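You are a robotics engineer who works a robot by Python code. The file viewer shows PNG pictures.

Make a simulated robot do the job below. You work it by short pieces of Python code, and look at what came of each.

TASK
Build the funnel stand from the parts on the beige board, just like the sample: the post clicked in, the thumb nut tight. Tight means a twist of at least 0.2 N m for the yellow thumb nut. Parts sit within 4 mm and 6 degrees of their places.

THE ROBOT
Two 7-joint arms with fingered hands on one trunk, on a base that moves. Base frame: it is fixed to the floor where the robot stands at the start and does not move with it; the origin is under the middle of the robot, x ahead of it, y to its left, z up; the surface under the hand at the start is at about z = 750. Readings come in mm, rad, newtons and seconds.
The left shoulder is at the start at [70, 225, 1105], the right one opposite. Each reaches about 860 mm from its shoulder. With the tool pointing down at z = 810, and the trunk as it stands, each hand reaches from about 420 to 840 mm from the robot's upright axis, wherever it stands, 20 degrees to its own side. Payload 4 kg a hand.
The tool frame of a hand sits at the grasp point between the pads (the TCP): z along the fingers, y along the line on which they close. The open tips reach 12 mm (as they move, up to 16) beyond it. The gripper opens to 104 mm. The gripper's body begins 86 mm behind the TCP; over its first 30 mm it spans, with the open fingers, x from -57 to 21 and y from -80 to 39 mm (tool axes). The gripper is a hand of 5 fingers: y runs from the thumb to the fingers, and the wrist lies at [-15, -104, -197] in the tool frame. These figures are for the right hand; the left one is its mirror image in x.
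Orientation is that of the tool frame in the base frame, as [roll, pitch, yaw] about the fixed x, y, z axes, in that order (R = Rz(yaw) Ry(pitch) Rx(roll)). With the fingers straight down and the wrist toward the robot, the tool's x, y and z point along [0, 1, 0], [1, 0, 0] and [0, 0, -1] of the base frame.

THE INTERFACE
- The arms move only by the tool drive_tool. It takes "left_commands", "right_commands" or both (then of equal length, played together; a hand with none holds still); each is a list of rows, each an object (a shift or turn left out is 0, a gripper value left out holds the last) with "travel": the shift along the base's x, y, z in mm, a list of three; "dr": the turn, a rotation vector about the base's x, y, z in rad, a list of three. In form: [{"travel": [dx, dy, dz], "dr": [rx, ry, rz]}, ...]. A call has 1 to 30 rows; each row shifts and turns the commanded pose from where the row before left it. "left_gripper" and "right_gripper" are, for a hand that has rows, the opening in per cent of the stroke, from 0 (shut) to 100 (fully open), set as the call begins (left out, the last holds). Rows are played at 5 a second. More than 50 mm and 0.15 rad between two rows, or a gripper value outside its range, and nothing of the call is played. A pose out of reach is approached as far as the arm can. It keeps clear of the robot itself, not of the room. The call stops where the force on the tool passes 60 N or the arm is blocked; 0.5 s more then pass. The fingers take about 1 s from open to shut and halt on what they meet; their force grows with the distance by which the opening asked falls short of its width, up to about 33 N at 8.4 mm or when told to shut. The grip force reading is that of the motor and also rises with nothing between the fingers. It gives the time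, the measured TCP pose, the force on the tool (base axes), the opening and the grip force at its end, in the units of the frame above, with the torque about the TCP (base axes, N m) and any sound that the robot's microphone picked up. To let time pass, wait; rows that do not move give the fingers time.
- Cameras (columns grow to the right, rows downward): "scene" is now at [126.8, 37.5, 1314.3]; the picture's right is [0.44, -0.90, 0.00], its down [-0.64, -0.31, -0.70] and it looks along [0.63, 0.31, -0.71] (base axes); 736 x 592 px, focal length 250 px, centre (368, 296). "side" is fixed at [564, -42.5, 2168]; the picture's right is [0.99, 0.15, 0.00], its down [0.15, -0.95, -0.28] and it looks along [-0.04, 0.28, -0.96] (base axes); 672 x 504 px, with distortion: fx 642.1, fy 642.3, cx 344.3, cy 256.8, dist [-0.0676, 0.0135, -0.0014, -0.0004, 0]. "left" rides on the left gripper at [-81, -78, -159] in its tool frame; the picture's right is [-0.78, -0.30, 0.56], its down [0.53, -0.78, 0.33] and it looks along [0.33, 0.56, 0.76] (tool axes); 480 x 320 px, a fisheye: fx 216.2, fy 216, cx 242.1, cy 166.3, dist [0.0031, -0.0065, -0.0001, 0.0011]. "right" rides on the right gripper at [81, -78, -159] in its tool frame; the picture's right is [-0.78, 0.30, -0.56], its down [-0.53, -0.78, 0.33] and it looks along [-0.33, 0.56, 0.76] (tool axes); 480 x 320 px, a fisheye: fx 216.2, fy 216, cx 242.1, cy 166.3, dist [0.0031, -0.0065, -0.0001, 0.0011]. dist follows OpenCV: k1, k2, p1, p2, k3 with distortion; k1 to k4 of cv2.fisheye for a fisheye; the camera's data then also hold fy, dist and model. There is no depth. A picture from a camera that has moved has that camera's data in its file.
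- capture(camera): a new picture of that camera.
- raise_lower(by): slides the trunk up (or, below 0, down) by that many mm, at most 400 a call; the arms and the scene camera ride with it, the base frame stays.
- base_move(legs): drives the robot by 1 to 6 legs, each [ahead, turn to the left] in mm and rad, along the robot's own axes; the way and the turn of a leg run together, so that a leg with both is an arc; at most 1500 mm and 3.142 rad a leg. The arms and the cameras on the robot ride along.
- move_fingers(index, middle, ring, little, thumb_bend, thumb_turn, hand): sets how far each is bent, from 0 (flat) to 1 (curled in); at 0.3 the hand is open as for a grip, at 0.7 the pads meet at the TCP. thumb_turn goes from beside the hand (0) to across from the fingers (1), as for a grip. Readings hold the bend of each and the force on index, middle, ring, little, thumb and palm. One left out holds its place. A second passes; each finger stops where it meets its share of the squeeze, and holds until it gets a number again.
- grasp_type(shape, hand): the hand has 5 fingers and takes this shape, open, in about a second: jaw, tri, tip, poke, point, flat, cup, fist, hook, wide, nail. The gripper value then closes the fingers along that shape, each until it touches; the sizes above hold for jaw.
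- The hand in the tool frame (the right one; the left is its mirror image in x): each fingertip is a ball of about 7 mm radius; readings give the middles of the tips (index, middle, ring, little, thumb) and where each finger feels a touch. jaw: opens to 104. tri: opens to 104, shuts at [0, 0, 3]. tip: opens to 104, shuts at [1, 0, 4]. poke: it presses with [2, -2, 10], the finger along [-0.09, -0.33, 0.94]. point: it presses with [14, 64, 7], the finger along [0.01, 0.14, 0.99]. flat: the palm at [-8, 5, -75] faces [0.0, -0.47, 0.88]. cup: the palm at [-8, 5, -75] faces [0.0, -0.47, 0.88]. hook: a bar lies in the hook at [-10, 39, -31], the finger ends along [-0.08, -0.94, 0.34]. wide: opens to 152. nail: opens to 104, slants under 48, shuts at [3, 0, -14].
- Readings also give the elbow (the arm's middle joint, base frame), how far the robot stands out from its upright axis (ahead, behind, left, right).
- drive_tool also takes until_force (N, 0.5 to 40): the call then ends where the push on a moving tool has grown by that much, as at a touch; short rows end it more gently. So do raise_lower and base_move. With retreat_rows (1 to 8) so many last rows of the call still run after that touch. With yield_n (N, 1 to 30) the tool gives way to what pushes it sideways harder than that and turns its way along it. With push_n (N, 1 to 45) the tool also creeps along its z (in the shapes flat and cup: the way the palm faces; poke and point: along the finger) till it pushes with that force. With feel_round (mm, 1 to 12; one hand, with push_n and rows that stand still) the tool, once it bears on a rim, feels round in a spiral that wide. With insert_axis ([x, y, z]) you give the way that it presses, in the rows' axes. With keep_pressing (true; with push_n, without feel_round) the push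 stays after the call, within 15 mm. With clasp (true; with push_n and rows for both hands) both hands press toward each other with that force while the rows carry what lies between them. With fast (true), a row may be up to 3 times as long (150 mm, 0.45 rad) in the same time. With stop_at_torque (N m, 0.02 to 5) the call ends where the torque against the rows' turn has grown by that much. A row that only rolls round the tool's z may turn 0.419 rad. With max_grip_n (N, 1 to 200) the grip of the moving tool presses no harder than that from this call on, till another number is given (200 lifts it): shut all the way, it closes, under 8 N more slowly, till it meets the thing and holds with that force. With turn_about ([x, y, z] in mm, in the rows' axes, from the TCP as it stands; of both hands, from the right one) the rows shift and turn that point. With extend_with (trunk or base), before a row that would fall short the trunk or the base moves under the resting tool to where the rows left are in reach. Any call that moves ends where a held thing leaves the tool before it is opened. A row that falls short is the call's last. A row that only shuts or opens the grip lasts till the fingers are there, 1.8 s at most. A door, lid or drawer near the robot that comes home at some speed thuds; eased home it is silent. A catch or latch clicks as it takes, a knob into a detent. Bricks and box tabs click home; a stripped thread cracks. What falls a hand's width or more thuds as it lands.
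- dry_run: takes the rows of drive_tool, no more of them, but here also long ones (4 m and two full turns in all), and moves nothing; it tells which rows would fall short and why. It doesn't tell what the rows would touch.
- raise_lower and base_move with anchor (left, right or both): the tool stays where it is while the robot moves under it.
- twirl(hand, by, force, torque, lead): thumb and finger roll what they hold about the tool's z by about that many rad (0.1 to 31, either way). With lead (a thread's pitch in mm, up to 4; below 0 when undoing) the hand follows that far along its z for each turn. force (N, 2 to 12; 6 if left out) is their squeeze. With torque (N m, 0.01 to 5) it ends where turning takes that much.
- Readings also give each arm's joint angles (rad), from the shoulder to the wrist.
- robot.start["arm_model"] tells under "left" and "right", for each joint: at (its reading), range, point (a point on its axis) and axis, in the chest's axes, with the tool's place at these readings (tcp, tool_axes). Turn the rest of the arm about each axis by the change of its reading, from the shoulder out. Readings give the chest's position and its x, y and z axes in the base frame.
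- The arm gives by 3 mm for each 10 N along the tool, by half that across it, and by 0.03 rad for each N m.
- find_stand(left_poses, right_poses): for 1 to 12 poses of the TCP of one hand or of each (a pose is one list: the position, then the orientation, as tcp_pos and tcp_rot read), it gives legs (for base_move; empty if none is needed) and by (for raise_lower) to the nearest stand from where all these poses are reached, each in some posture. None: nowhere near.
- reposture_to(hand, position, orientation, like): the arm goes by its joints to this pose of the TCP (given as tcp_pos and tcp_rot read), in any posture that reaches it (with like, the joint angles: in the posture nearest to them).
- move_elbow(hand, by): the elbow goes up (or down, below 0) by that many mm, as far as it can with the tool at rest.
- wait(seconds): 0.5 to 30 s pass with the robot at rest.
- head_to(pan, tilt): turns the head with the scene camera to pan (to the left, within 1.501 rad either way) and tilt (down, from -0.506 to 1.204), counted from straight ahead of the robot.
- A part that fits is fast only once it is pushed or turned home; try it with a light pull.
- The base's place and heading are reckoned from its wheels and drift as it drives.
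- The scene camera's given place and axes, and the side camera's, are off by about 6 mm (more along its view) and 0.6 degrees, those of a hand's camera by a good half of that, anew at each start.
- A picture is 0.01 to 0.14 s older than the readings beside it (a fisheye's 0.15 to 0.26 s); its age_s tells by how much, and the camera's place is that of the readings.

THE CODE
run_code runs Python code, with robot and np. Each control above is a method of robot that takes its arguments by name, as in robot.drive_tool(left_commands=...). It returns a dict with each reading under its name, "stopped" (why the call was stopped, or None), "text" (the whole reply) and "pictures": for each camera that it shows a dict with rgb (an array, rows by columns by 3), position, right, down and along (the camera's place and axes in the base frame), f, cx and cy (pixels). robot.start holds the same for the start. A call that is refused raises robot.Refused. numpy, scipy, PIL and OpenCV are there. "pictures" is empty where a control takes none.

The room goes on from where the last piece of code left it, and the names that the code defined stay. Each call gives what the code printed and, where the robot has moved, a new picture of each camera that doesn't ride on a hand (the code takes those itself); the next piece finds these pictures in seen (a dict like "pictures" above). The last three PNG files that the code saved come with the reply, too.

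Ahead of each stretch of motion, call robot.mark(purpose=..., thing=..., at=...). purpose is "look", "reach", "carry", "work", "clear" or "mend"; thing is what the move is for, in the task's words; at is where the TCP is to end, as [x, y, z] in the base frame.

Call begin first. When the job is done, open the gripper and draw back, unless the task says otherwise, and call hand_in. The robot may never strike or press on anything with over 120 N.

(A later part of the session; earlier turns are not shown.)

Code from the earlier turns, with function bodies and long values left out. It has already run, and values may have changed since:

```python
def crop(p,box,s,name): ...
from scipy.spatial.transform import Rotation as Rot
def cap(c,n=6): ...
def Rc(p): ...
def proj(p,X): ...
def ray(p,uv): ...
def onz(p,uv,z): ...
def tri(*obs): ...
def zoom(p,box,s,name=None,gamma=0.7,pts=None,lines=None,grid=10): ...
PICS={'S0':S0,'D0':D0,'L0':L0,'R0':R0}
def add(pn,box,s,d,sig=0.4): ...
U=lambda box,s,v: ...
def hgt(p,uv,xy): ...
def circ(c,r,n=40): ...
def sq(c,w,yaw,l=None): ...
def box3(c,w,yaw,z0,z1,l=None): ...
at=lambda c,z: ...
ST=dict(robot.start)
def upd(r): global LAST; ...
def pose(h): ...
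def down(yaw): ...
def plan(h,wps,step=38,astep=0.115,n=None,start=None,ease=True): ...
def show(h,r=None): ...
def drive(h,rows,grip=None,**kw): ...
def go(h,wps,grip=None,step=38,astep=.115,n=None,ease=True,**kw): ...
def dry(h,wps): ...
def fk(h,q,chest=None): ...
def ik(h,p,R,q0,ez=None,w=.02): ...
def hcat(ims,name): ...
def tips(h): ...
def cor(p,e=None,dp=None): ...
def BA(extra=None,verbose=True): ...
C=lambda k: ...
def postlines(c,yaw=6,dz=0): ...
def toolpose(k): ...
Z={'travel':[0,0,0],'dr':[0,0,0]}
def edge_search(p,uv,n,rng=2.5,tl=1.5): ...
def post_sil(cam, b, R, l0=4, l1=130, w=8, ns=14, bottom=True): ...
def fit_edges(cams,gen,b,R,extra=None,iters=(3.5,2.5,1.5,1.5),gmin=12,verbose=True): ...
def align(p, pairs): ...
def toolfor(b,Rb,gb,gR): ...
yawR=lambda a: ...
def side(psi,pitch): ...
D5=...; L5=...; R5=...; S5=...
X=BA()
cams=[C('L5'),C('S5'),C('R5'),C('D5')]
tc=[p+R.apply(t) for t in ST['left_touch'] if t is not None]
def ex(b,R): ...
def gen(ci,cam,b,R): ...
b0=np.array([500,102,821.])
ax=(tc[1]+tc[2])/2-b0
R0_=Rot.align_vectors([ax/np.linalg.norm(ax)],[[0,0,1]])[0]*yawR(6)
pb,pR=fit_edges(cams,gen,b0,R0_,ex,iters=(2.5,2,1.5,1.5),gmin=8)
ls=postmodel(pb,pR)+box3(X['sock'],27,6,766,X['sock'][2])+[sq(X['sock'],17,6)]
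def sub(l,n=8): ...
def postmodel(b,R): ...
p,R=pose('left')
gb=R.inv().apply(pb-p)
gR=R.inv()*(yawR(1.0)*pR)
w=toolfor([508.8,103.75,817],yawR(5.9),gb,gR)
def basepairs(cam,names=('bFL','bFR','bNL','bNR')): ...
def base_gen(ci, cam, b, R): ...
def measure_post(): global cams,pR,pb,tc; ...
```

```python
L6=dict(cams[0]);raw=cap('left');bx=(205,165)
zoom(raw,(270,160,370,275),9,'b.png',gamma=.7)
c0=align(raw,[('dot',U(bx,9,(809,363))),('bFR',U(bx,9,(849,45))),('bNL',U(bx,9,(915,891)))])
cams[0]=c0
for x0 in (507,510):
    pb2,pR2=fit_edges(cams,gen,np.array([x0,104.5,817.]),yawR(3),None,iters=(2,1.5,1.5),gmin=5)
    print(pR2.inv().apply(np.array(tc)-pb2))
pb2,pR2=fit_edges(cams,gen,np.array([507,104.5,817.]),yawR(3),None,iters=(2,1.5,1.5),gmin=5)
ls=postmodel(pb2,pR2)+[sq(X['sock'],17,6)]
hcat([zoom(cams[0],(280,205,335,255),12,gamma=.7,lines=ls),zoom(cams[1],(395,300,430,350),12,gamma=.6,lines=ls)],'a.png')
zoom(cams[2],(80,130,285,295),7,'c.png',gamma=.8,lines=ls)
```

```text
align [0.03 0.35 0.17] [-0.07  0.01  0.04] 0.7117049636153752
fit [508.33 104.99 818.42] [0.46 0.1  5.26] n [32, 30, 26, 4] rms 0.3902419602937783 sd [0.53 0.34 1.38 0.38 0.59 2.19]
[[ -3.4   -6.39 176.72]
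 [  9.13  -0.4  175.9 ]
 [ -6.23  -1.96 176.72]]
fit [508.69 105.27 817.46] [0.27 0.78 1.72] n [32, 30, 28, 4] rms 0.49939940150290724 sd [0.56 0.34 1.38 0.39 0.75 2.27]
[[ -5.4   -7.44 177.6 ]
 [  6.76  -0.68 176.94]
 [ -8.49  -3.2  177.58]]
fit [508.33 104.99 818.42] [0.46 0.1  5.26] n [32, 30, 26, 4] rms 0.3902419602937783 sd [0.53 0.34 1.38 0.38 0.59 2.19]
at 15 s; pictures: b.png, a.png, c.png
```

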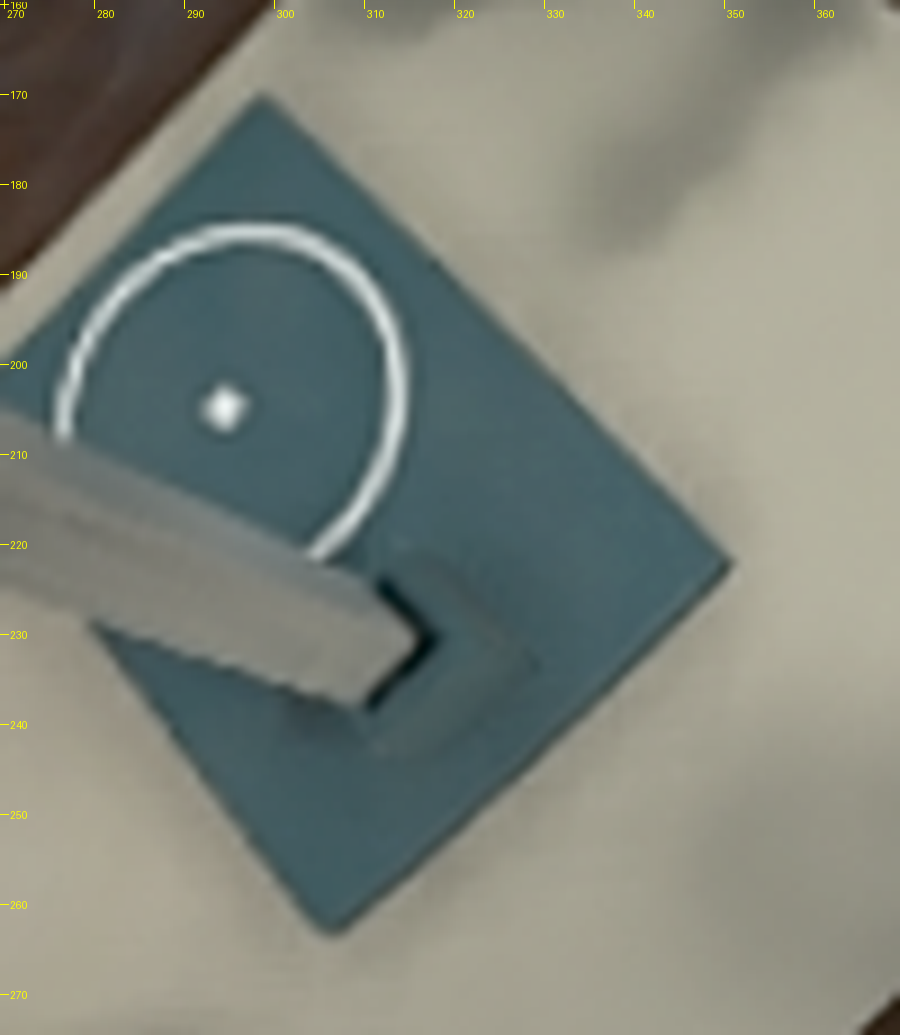

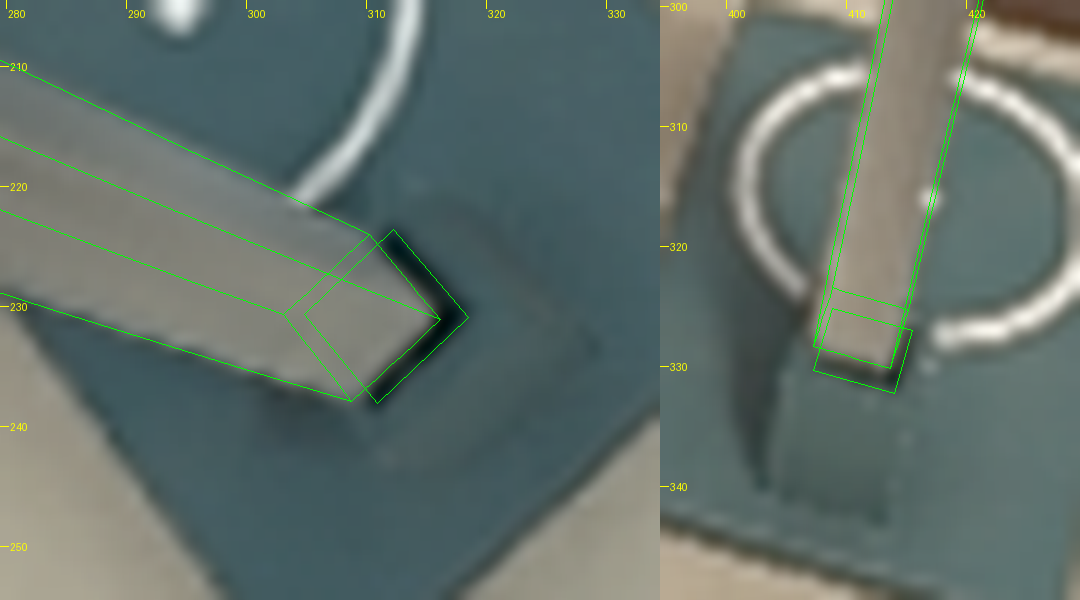

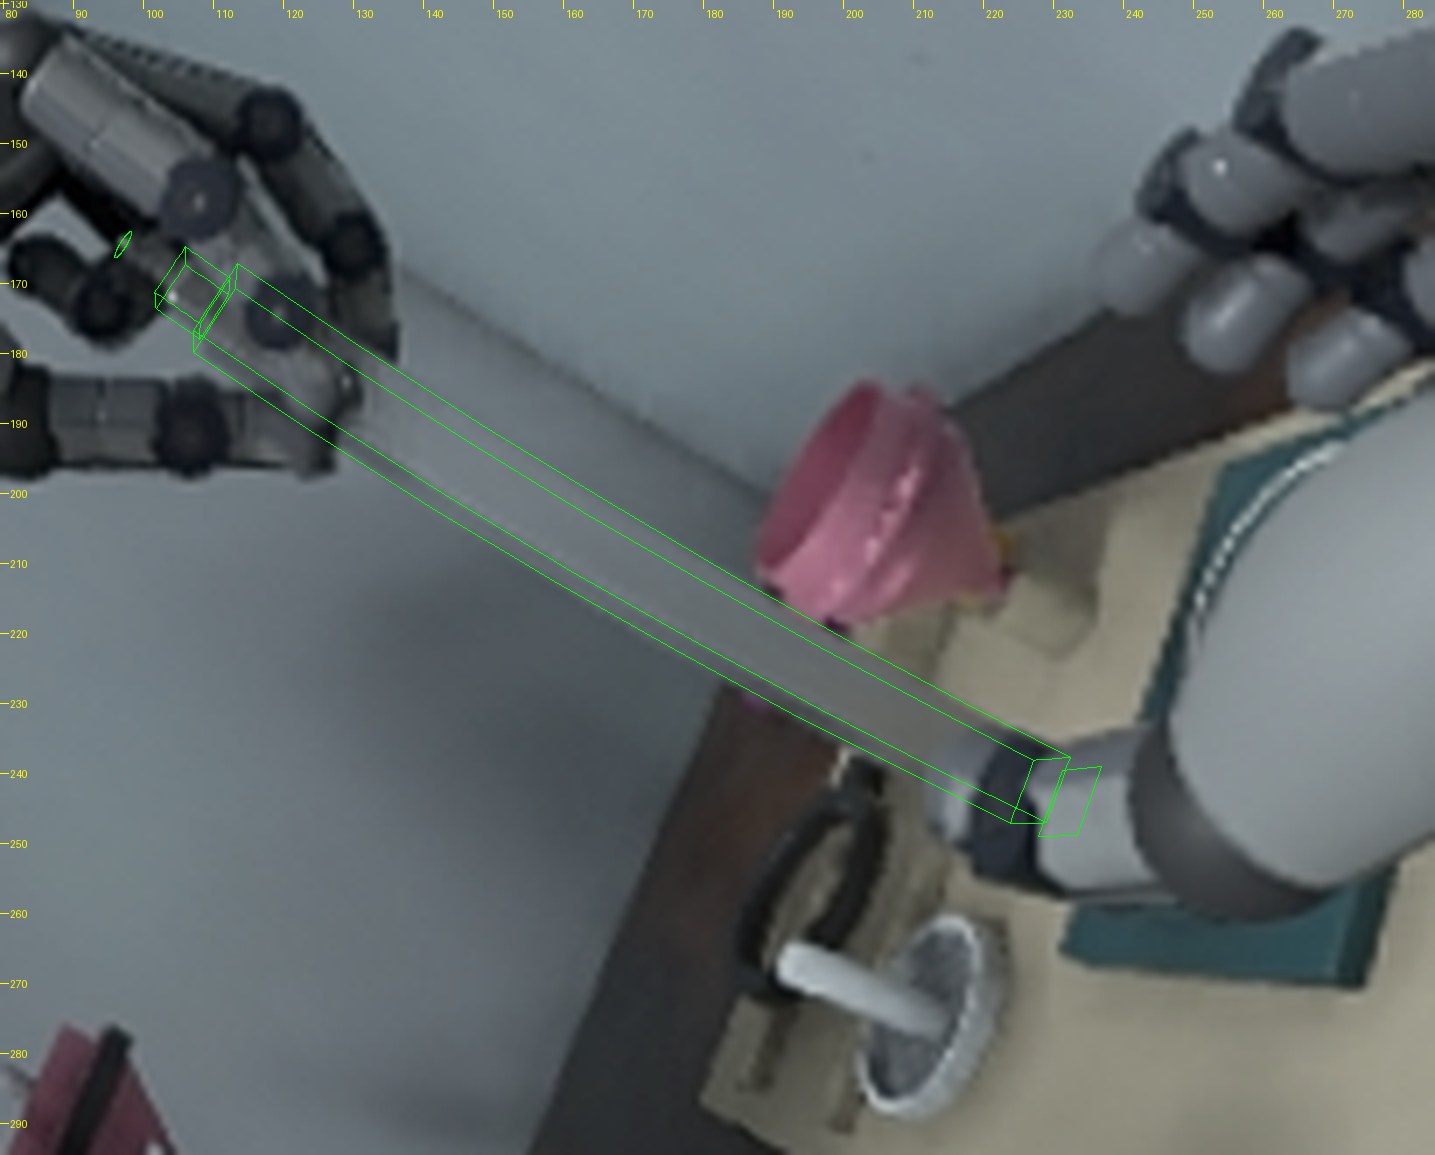

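```python
rows=[{'travel':[0.3,-1.0,-3],'dr':[0,0,0.015]}]+[{'travel':[0,0,-4],'dr':[0,0,0]}]*3+[{'travel':[0,0,-5],'dr':[0,0,0]}]*8
drive('left',rows,until_force=6)
print(ST['left_fingertips'],ST['left_touch'])
L=cap('left');zoom(L,(205,140,380,285),7,'a.png',gamma=.7)
```

```text
left t 17.6 pos [505.5  96.1 954.5] rpy [-5.76 -2.18 -9.38] F [-2.6, -0.6, -1.6] T [-0.02, -0.04, 0.02] w 4.9 gf 33.1 ff [0.8, 28.4, 0.1, 0.0, 30.5, 0.1] elbow [319.1, 422.5, 1187.8] stopped stopped in row 12 (left hand): the force on the tool changed by as much as was asked; the commanded pose now lies on the row's line, as far along as the tool got
    left joints allow a turn about the tool's z of [4.014, -2.269]
    heard snap
    stopped in row 12 (left hand) the force on the tool changed by as much as was asked; the commanded pose now lies on the row's line, as far along as the tool got
[[-8.1, 1.0, 0.9], [9.4, 13.5, 4.3], [24.7, -3.4, -65.1], [37.1, -6.3, -71.1], [1.1, -8.7, 2.3]] [[-2.3, -1.4, 1.3], [7.8, 9.8, 4.8], None, None, [2.3, -4.7, 2.3]]
at 18 s; pictures: scene, side, a.png
```

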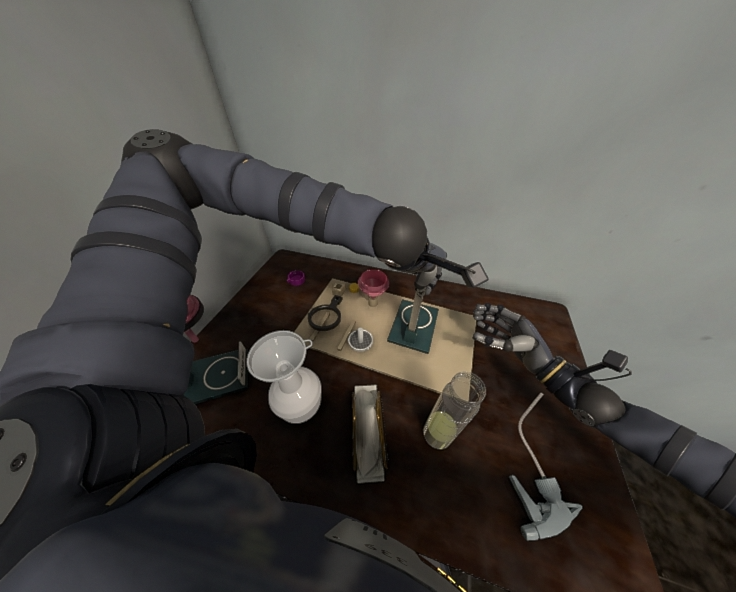

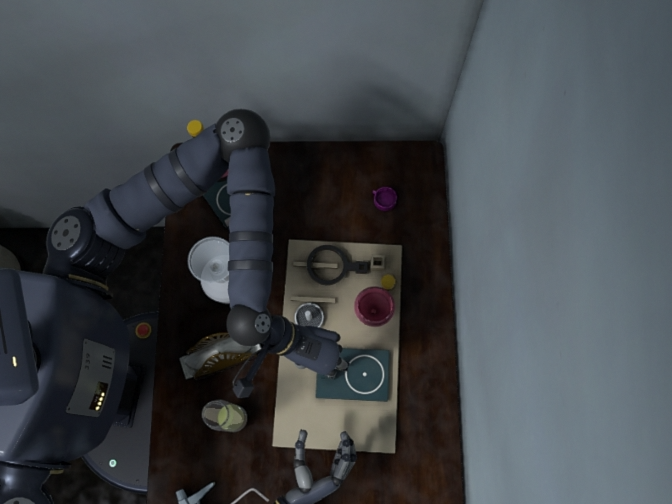

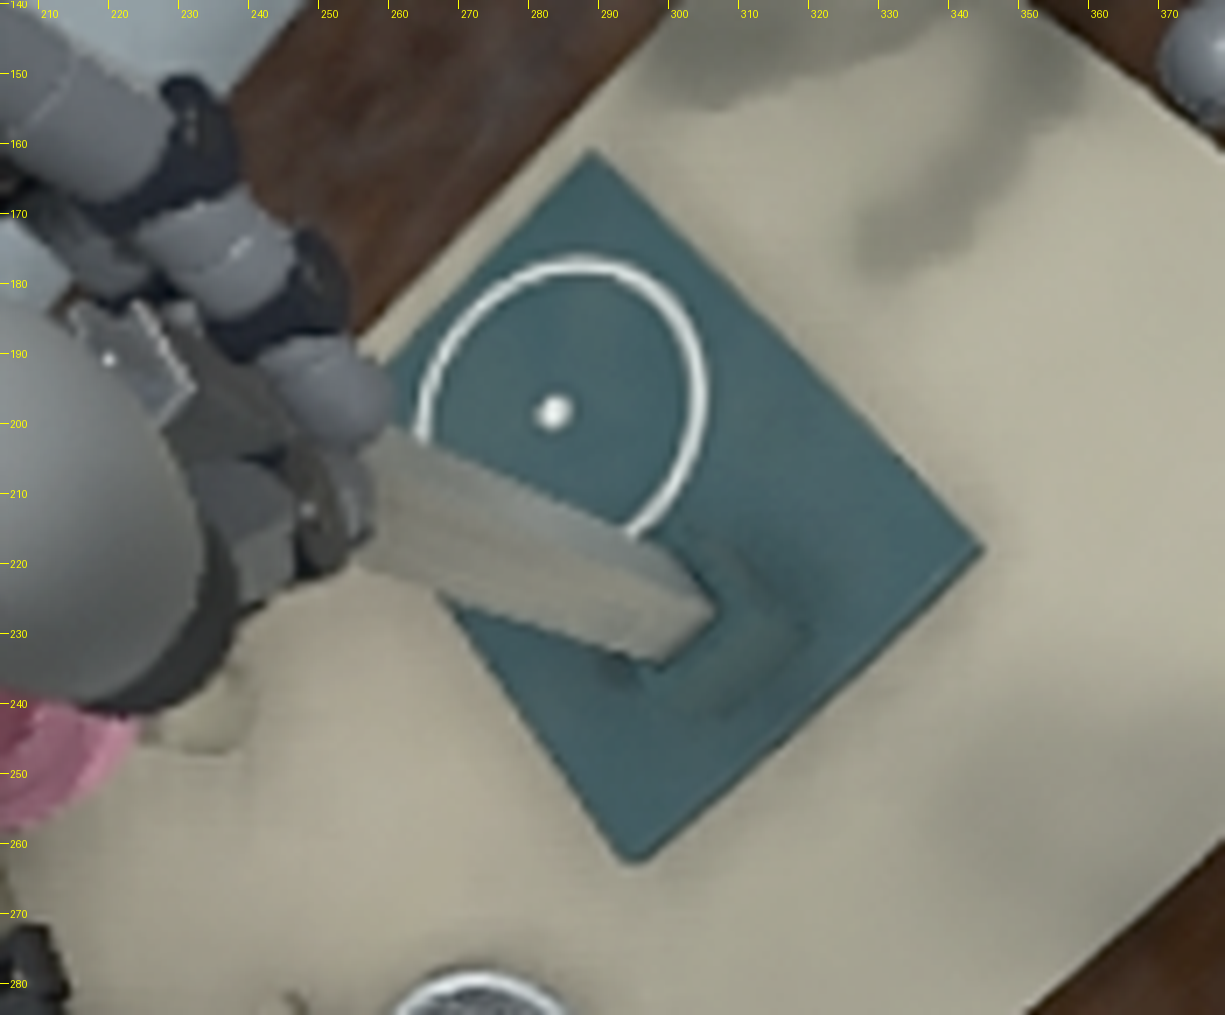

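```python
robot.mark(purpose='work',thing='post',at=[506,96,948])
drive('left',[{'travel':[-0.3,0,-2],'dr':[0,0,0]}]*2+[{'travel':[0,0,-2],'dr':[0,0,0]}]*6,until_force=20)
print(ST['left_fingertips'],ST['left_touch'])
L=cap('left');zoom(L,(205,140,380,285),7,'a.png',gamma=.7)
Rr=cap('right');c=dict(C('R5'));c['rgb']=Rr['rgb']
zoom(c,(100,150,285,295),7,'c.png',gamma=.8,lines=postmodel(np.array([508.8,103.75,770]),yawR(5.9)))
```

```text
left t 19.7 pos [504.   95.8 952.3] rpy [-6.34 -2.18 -9.44] F [-5.4, 0.9, 4.1] T [0.04, -0.05, -0.02] w 4.6 gf 33.2 ff [0.0, 21.4, 0.1, 0.0, 29.0, 0.1] elbow [321.7, 426.8, 1186.7] stopped stopped in row 8 (left hand): the force on the tool changed by as much as was asked; the commanded pose now lies on the row's line, as far along as the tool got
    left joints allow a turn about the tool's z of [4.014, -2.269]
    stopped in row 8 (left hand) the force on the tool changed by as much as was asked; the commanded pose now lies on the row's line, as far along as the tool got
[[-7.1, -3.5, -1.1], [8.3, 14.2, 4.9], [24.7, -3.4, -65.1], [37.1, -6.3, -71.1], [0.0, -7.6, 0.8]] [None, [7.9, 11.1, 4.1], None, None, [0.5, -2.9, -0.1]]
at 20 s; pictures: scene, side, a.png, c.png
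```

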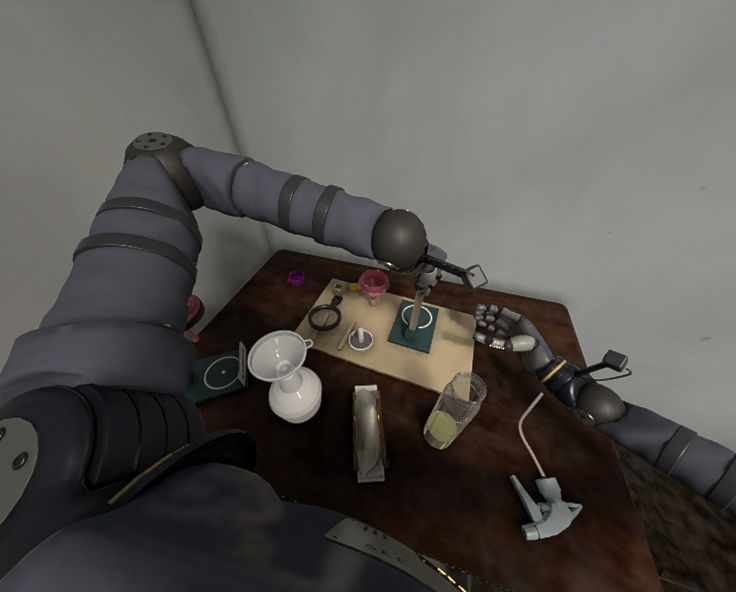

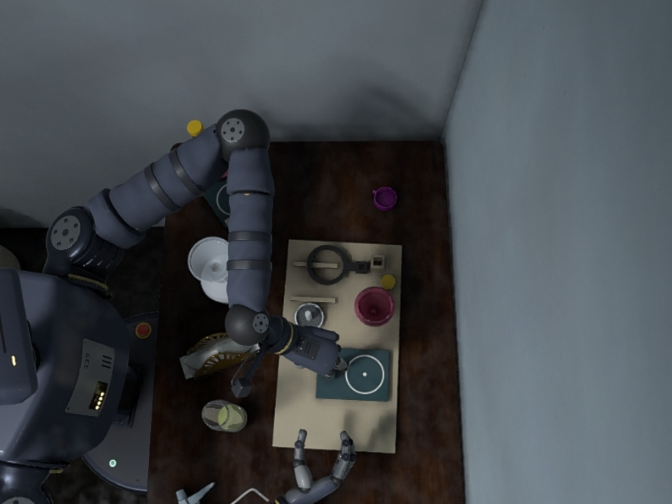

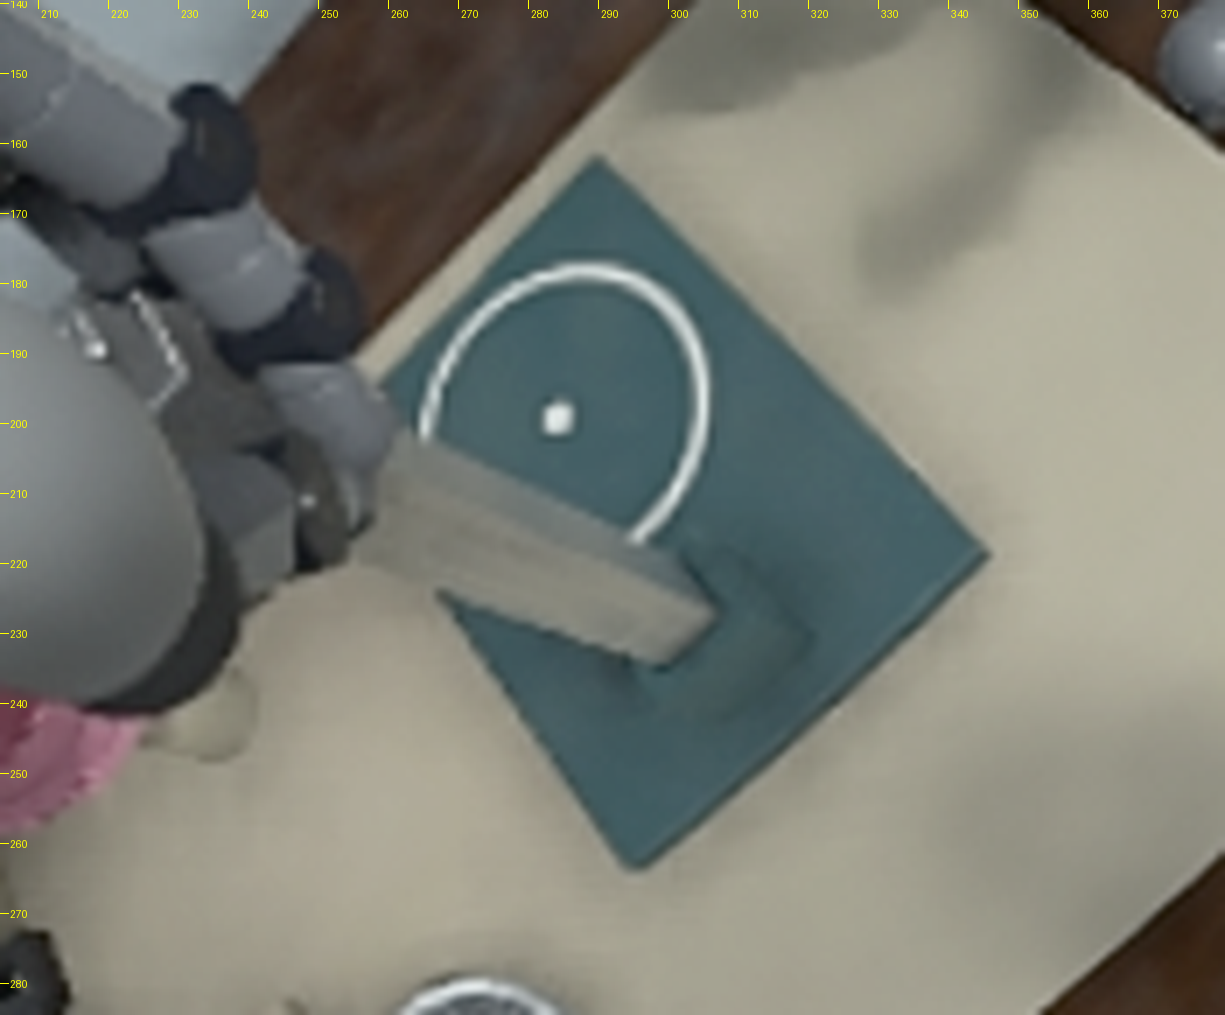

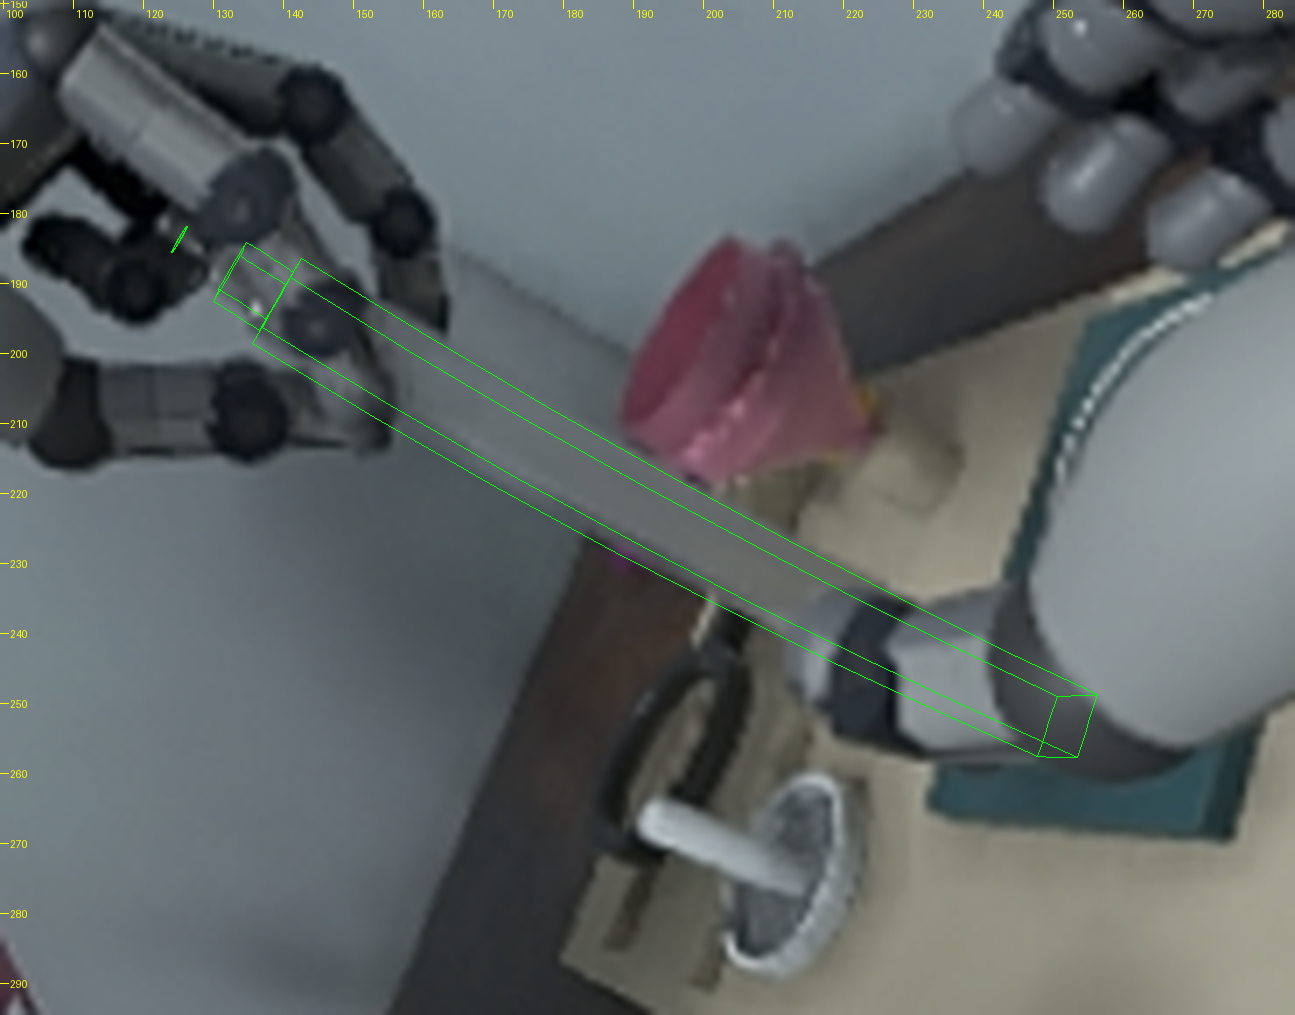

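```python
drive('left',[{'travel':[-0.5,0,2],'dr':[0,0,0]},{'travel':[0,0,2],'dr':[0,0,0]},{'travel':[0,0,1.5],'dr':[0,0,0]},Z,Z,Z])
print(ST['left_mean force'])
Rr=cap('right');c=dict(C('R5'));c['rgb']=Rr['rgb']
zoom(c,(100,150,285,295),7,'c.png',gamma=.8,lines=postmodel(np.array([508.8,103.75,770]),yawR(5.9)))
```

```text
left t 21.0 pos [504.8  96.  954.1] rpy [-6.16 -2.35 -9.1 ] F [-0.7, 0.9, -8.7] T [-0.01, -0.08, -0.02] w 4.8 gf 32.8 ff [13.7, 22.2, 0.1, 0.0, 27.7, 0.0] elbow [320.9, 426.5, 1185.6] stopped None
    left joints allow a turn about the tool's z of [4.014, -2.269]
[-1.88, 0.96, -7.0]
at 21 s; pictures: scene, side, c.png
```

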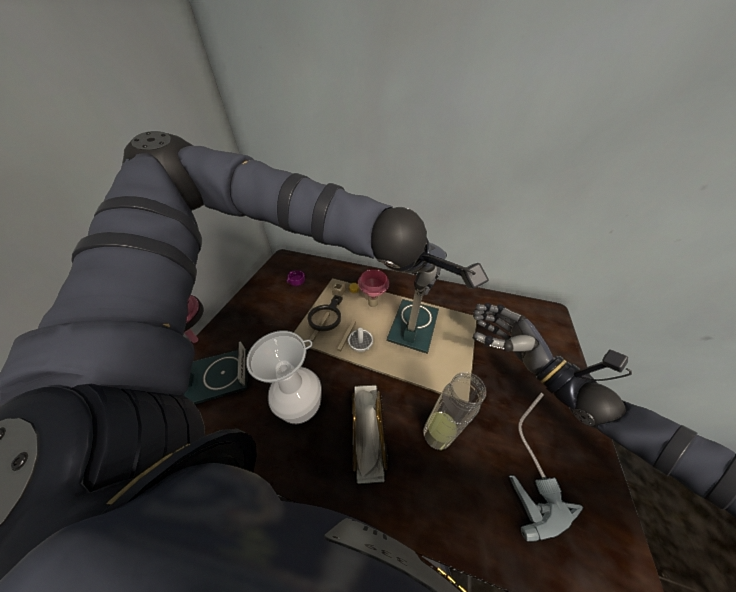

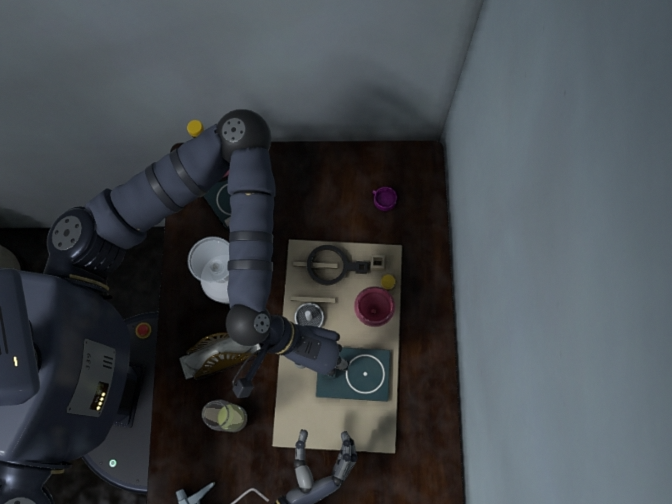

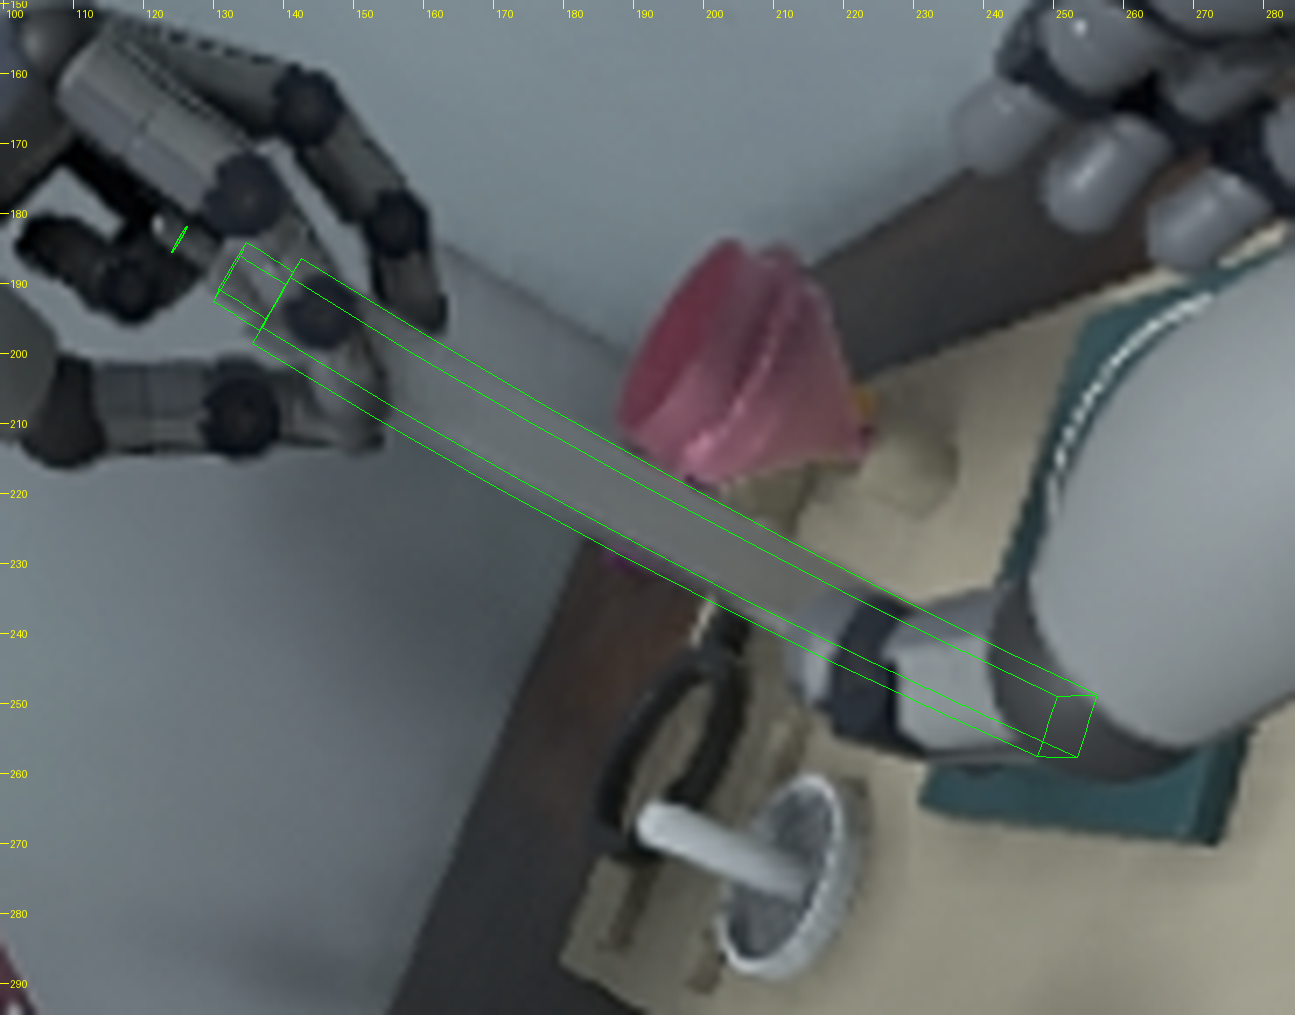

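```python
drive('left',[{'travel':[0,0,-3.5],'dr':[0,0,0]}])
# ring model: origin at hole centre on top face, x toward ring centre
def ringmodel(b,R,t=12,hub=13.5,hole=5.8,ro=45,ri=36,nk=9):
    ls=[sq([0,0,0],2*hub,0),sq([0,0,-t],2*hub,0),sq([0,0,0],2*hole,0),circ([80,0,0],ro),circ([80,0,-t],ro),circ([80,0,0],ri),np.array([[hub,nk,0],[36,nk,0]]),np.array([[hub,-nk,0],[36,-nk,0]])]
    return [b+R.apply(l) for l in ls]
d=X['rc']-X['rh'];rR=yawR(np.degrees(np.arctan2(d[1],d[0])))*Rot.from_euler('y',-np.arctan2(d[2],np.hypot(d[0],d[1])));rb=X['rh'].copy();print(np.degrees(rR.as_euler('xyz')),np.linalg.norm(d))
ls=ringmodel(rb,rR)
hcat([zoom(C('L2'),(298,220,378,320),9,lines=ls,gamma=.55),zoom(C('D0'),(300,238,385,290),8,lines=ls,gamma=.55)],'a.png')
hcat([zoom(C('S0'),(300,285,350,338),13,lines=ls,gamma=.55),zoom(C('L5'),(205,280,265,320),12,lines=ls,gamma=.55)],'b.png')
```

```text
left t 21.5 pos [504.7  97.6 952.6] rpy [-6.39 -2.23 -9.1 ] F [-1.6, 0.7, -3.4] T [0.06, -0.06, 0.03] w 4.8 gf 32.3 ff [13.9, 22.9, 0.0, 0.0, 28.8, 0.0] elbow [321.1, 426.7, 1187.8] stopped None
    left joints allow a turn about the tool's z of [4.014, -2.269]
[   0.     -2.77 -174.2 ] 78.27023862940044
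at 21 s; pictures: scene, side, a.png, b.png
```

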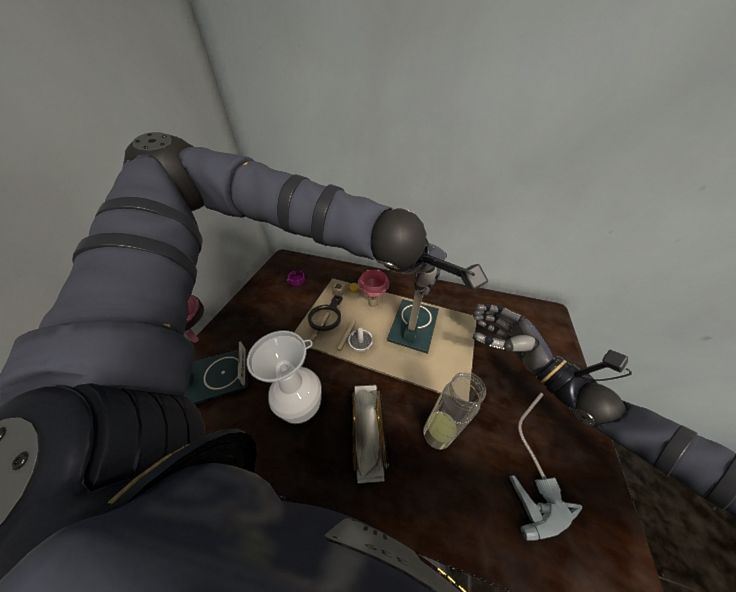

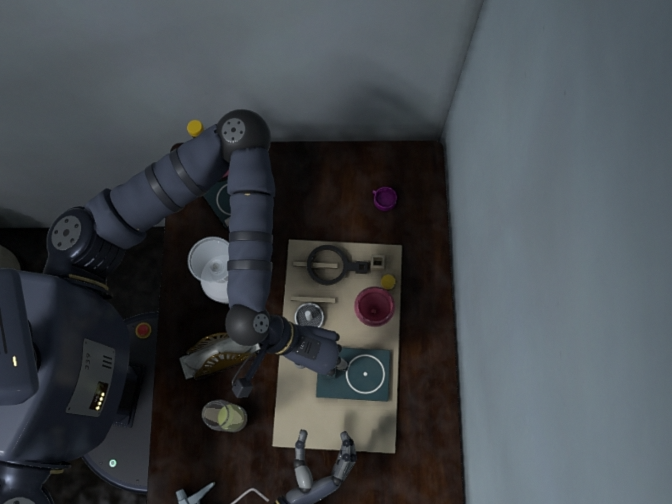

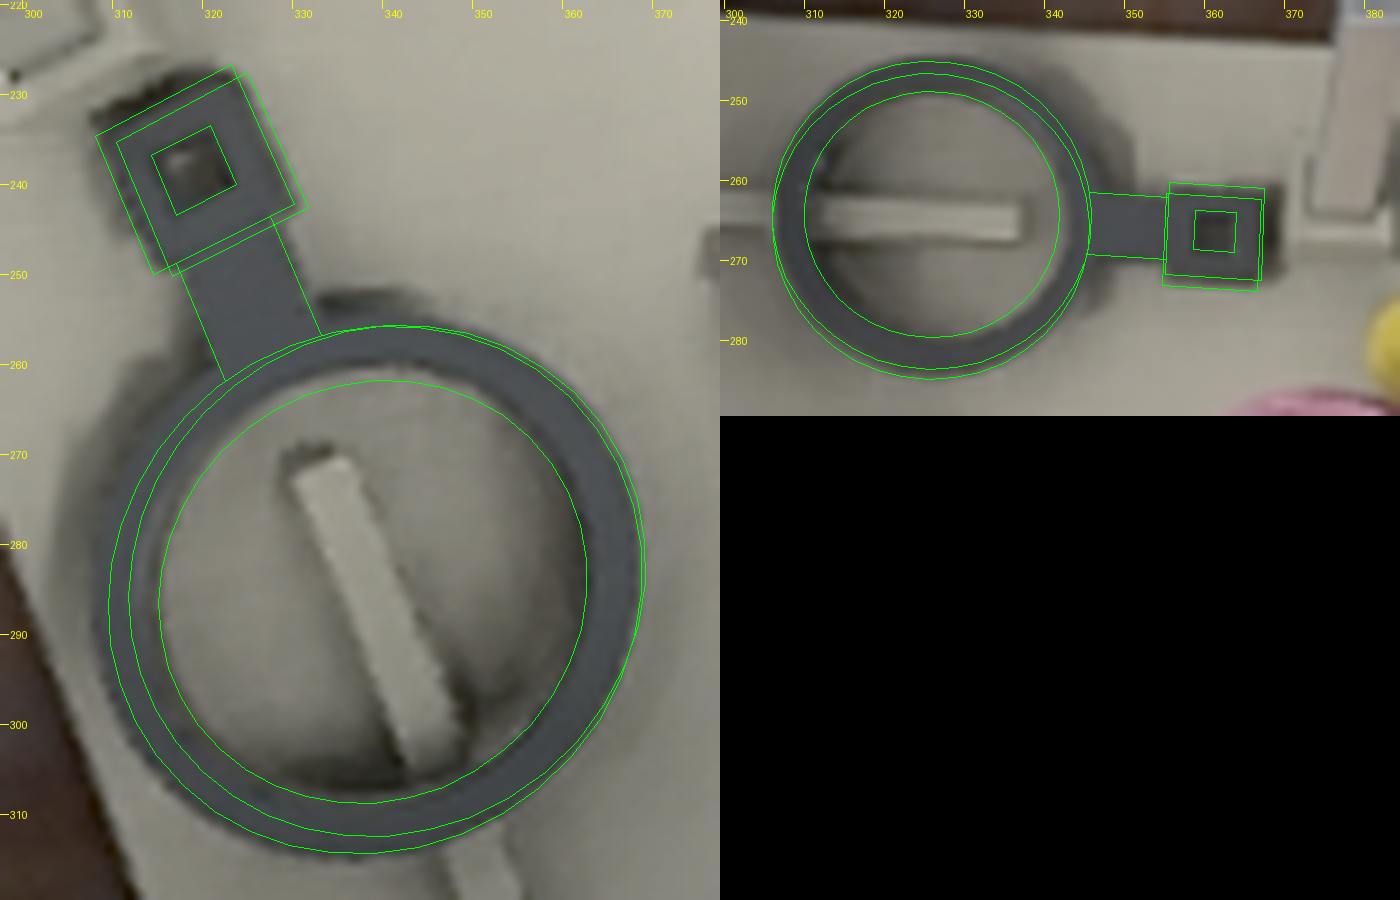

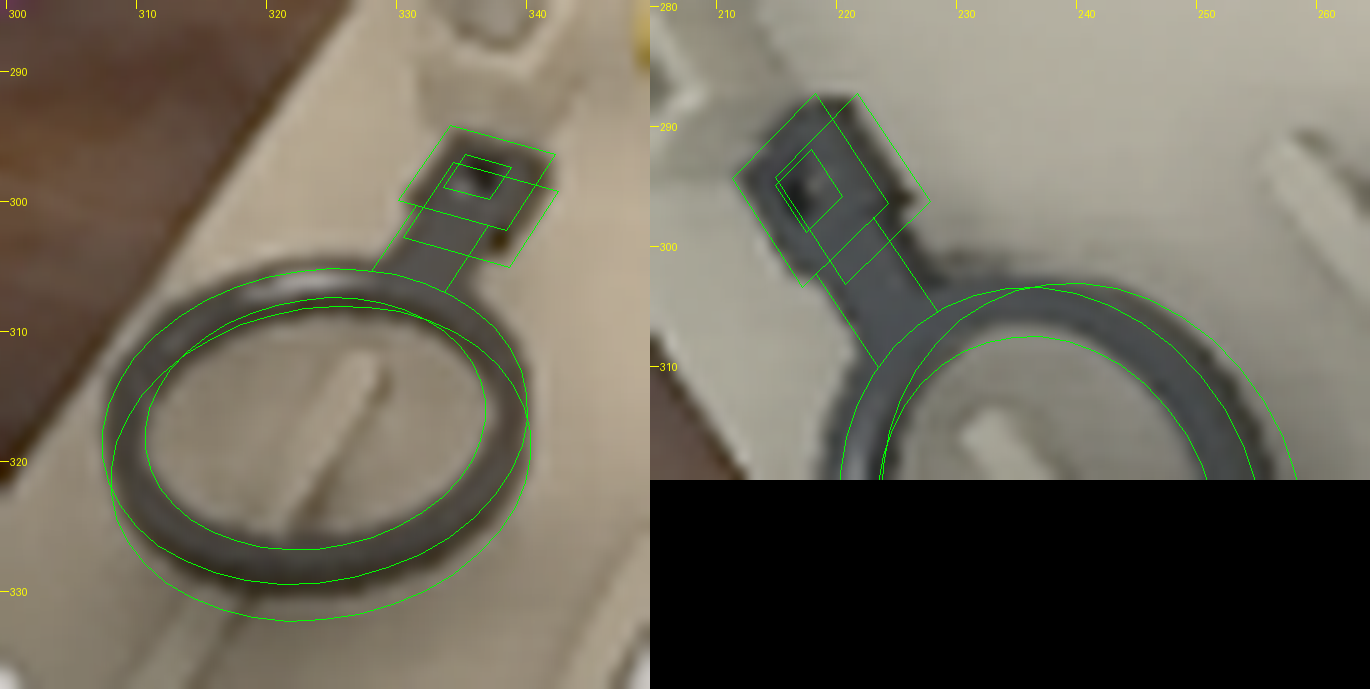

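```python
robot.mark(purpose='clear',thing='post',at=[505,100,1025])
p,R=pose('left')
a=[Z,Z]+plan('left',[(p+[0,2,72],None)],step=26)
w0=(p+[0,2,72],R)
b=plan('left',[([520,220,1005],down(40)),([542,325,905],down(88)),([546.6,349,822],down(96))],start=w0)
print(len(a),len(b));print(robot.dry_run(left_commands=a+b)['text'])
drive('left',a,grip=44)
robot.mark(purpose='reach',thing='ring arm',at=[546.6,349,767])
go('left',[([520,220,1005],down(40)),([542,325,905],down(88)),([546.6,349,822],down(96))])
print(ST['left_joint angles'],ST['left_fingertips'])
L7=cap('left');S7=cap('scene');D7=cap('side');R7=cap('right')
zoom(cor(L7),(0,0,480,320),3,'a.png',lines=ringmodel(rb,rR),pts=list(X.values()),gamma=.6,grid=20)
```

```text
7 20
every row is in reach
left fingertips at the last pose, as now bent (base frame): [[552.0, 344.0, 823.0], [536.0, 362.0, 817.0], [522.0, 342.0, 887.0], [511.0, 338.0, 893.0], [546.0, 340.0, 821.0]]
left t 24.2 pos [ 505.4   98.6 1024.6] rpy [-6.05 -2.12 -9.16] F [0.4, 0.7, -0.9] T [-0.04, -0.02, -0.03] w 45.6 gf 0.0 ff [0.1, 0.1, 0.0, 0.0, 0.1, 0.1] elbow [308.0, 426.0, 1221.3] stopped None
    left joints allow a turn about the tool's z of [3.84, -2.443]
left t 28.7 pos [546.6 348.3 820.3] rpy [  -0.21   -0.11 -263.84] F [0.7, 0.5, -0.4] T [0.0, 0.0, -0.02] w 45.6 gf 0.1 ff [0.0, 0.0, 0.1, 0.0, 0.0, 0.1] elbow [323.7, 436.1, 1124.1] stopped None
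    left joints allow a turn about the tool's z of [1.92, -1.047]
[1.667, 0.75, -1.99, 1.573, 1.255, -1.742, 2.508] [[-9.3, 30.3, 3.6], [8.6, 29.3, 4.3], [25.0, -7.6, -56.1], [37.4, -7.2, -62.0], [-0.6, -30.3, 3.0]]
at 29 s; pictures: scene, side, a.png
```

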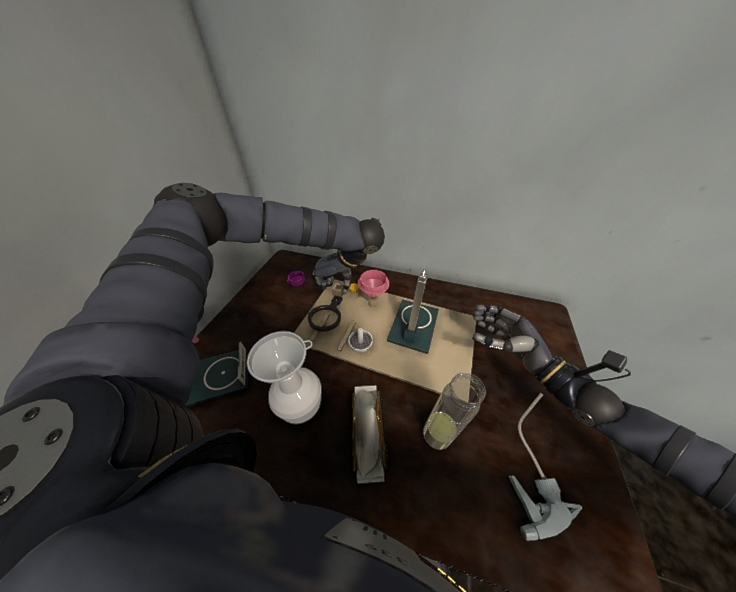

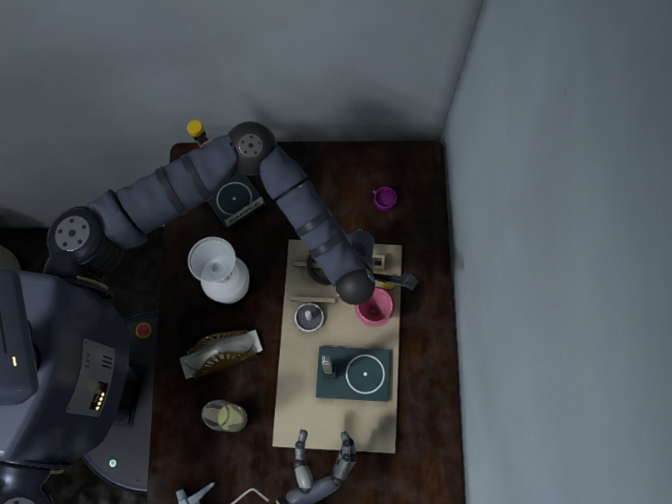

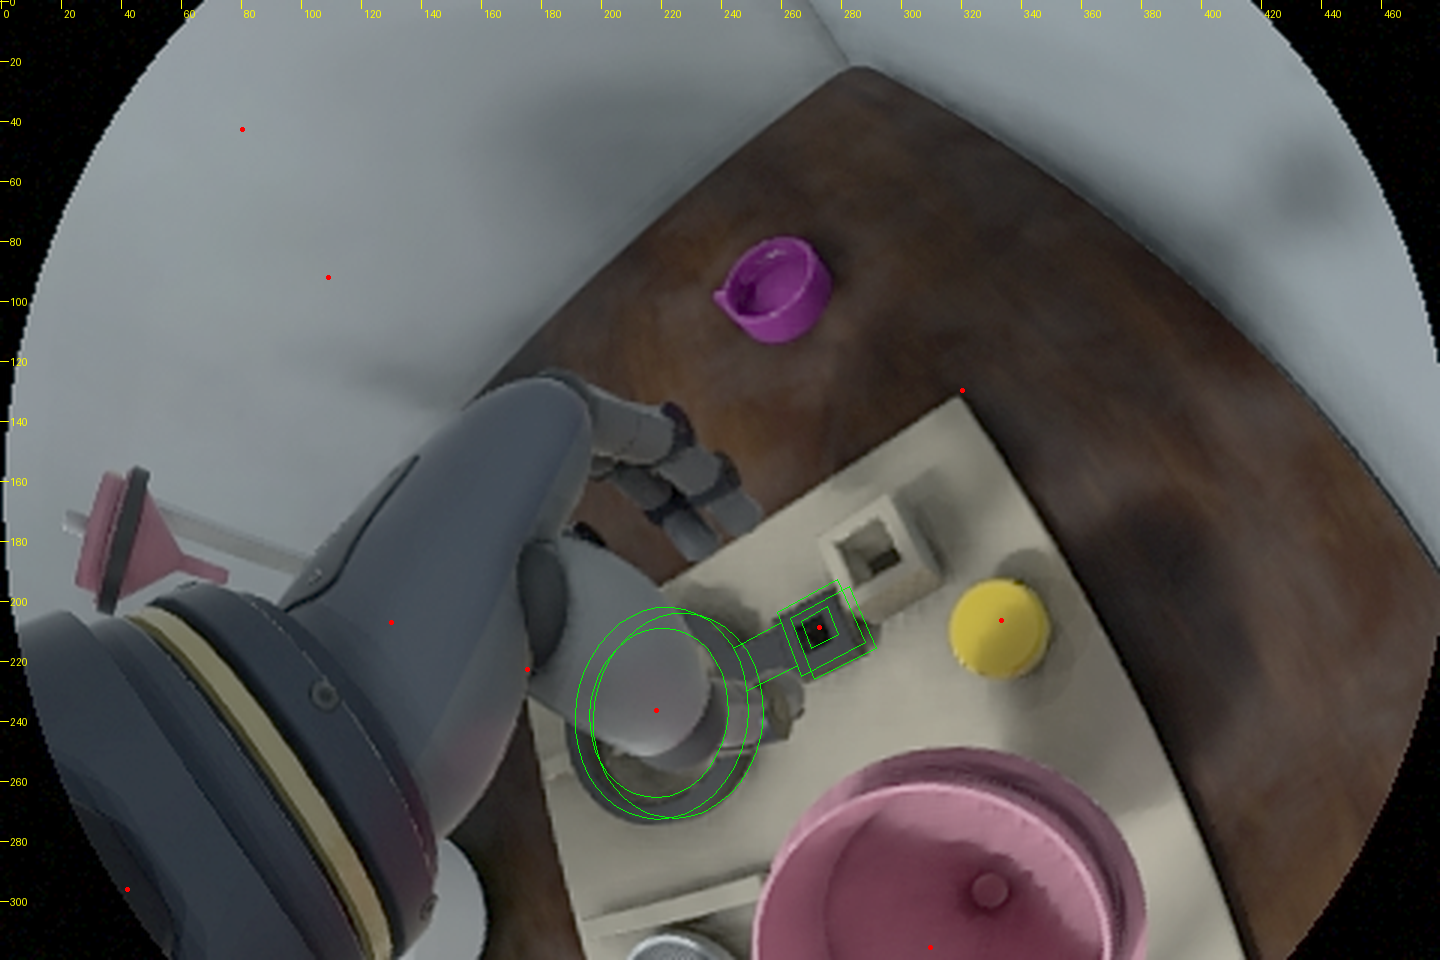

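```python
zoom(L7,(235,120,365,240),10,'a.png',gamma=.55)
hcat([zoom(S7,(380,260,445,360),9,gamma=.6),zoom(D7,(305,340,400,405),8,gamma=.6)],'b.png')
zoom(R7,(105,165,285,295),7,'c.png',gamma=.8)
```

```text
at 29 s; pictures: a.png, b.png, c.png
```

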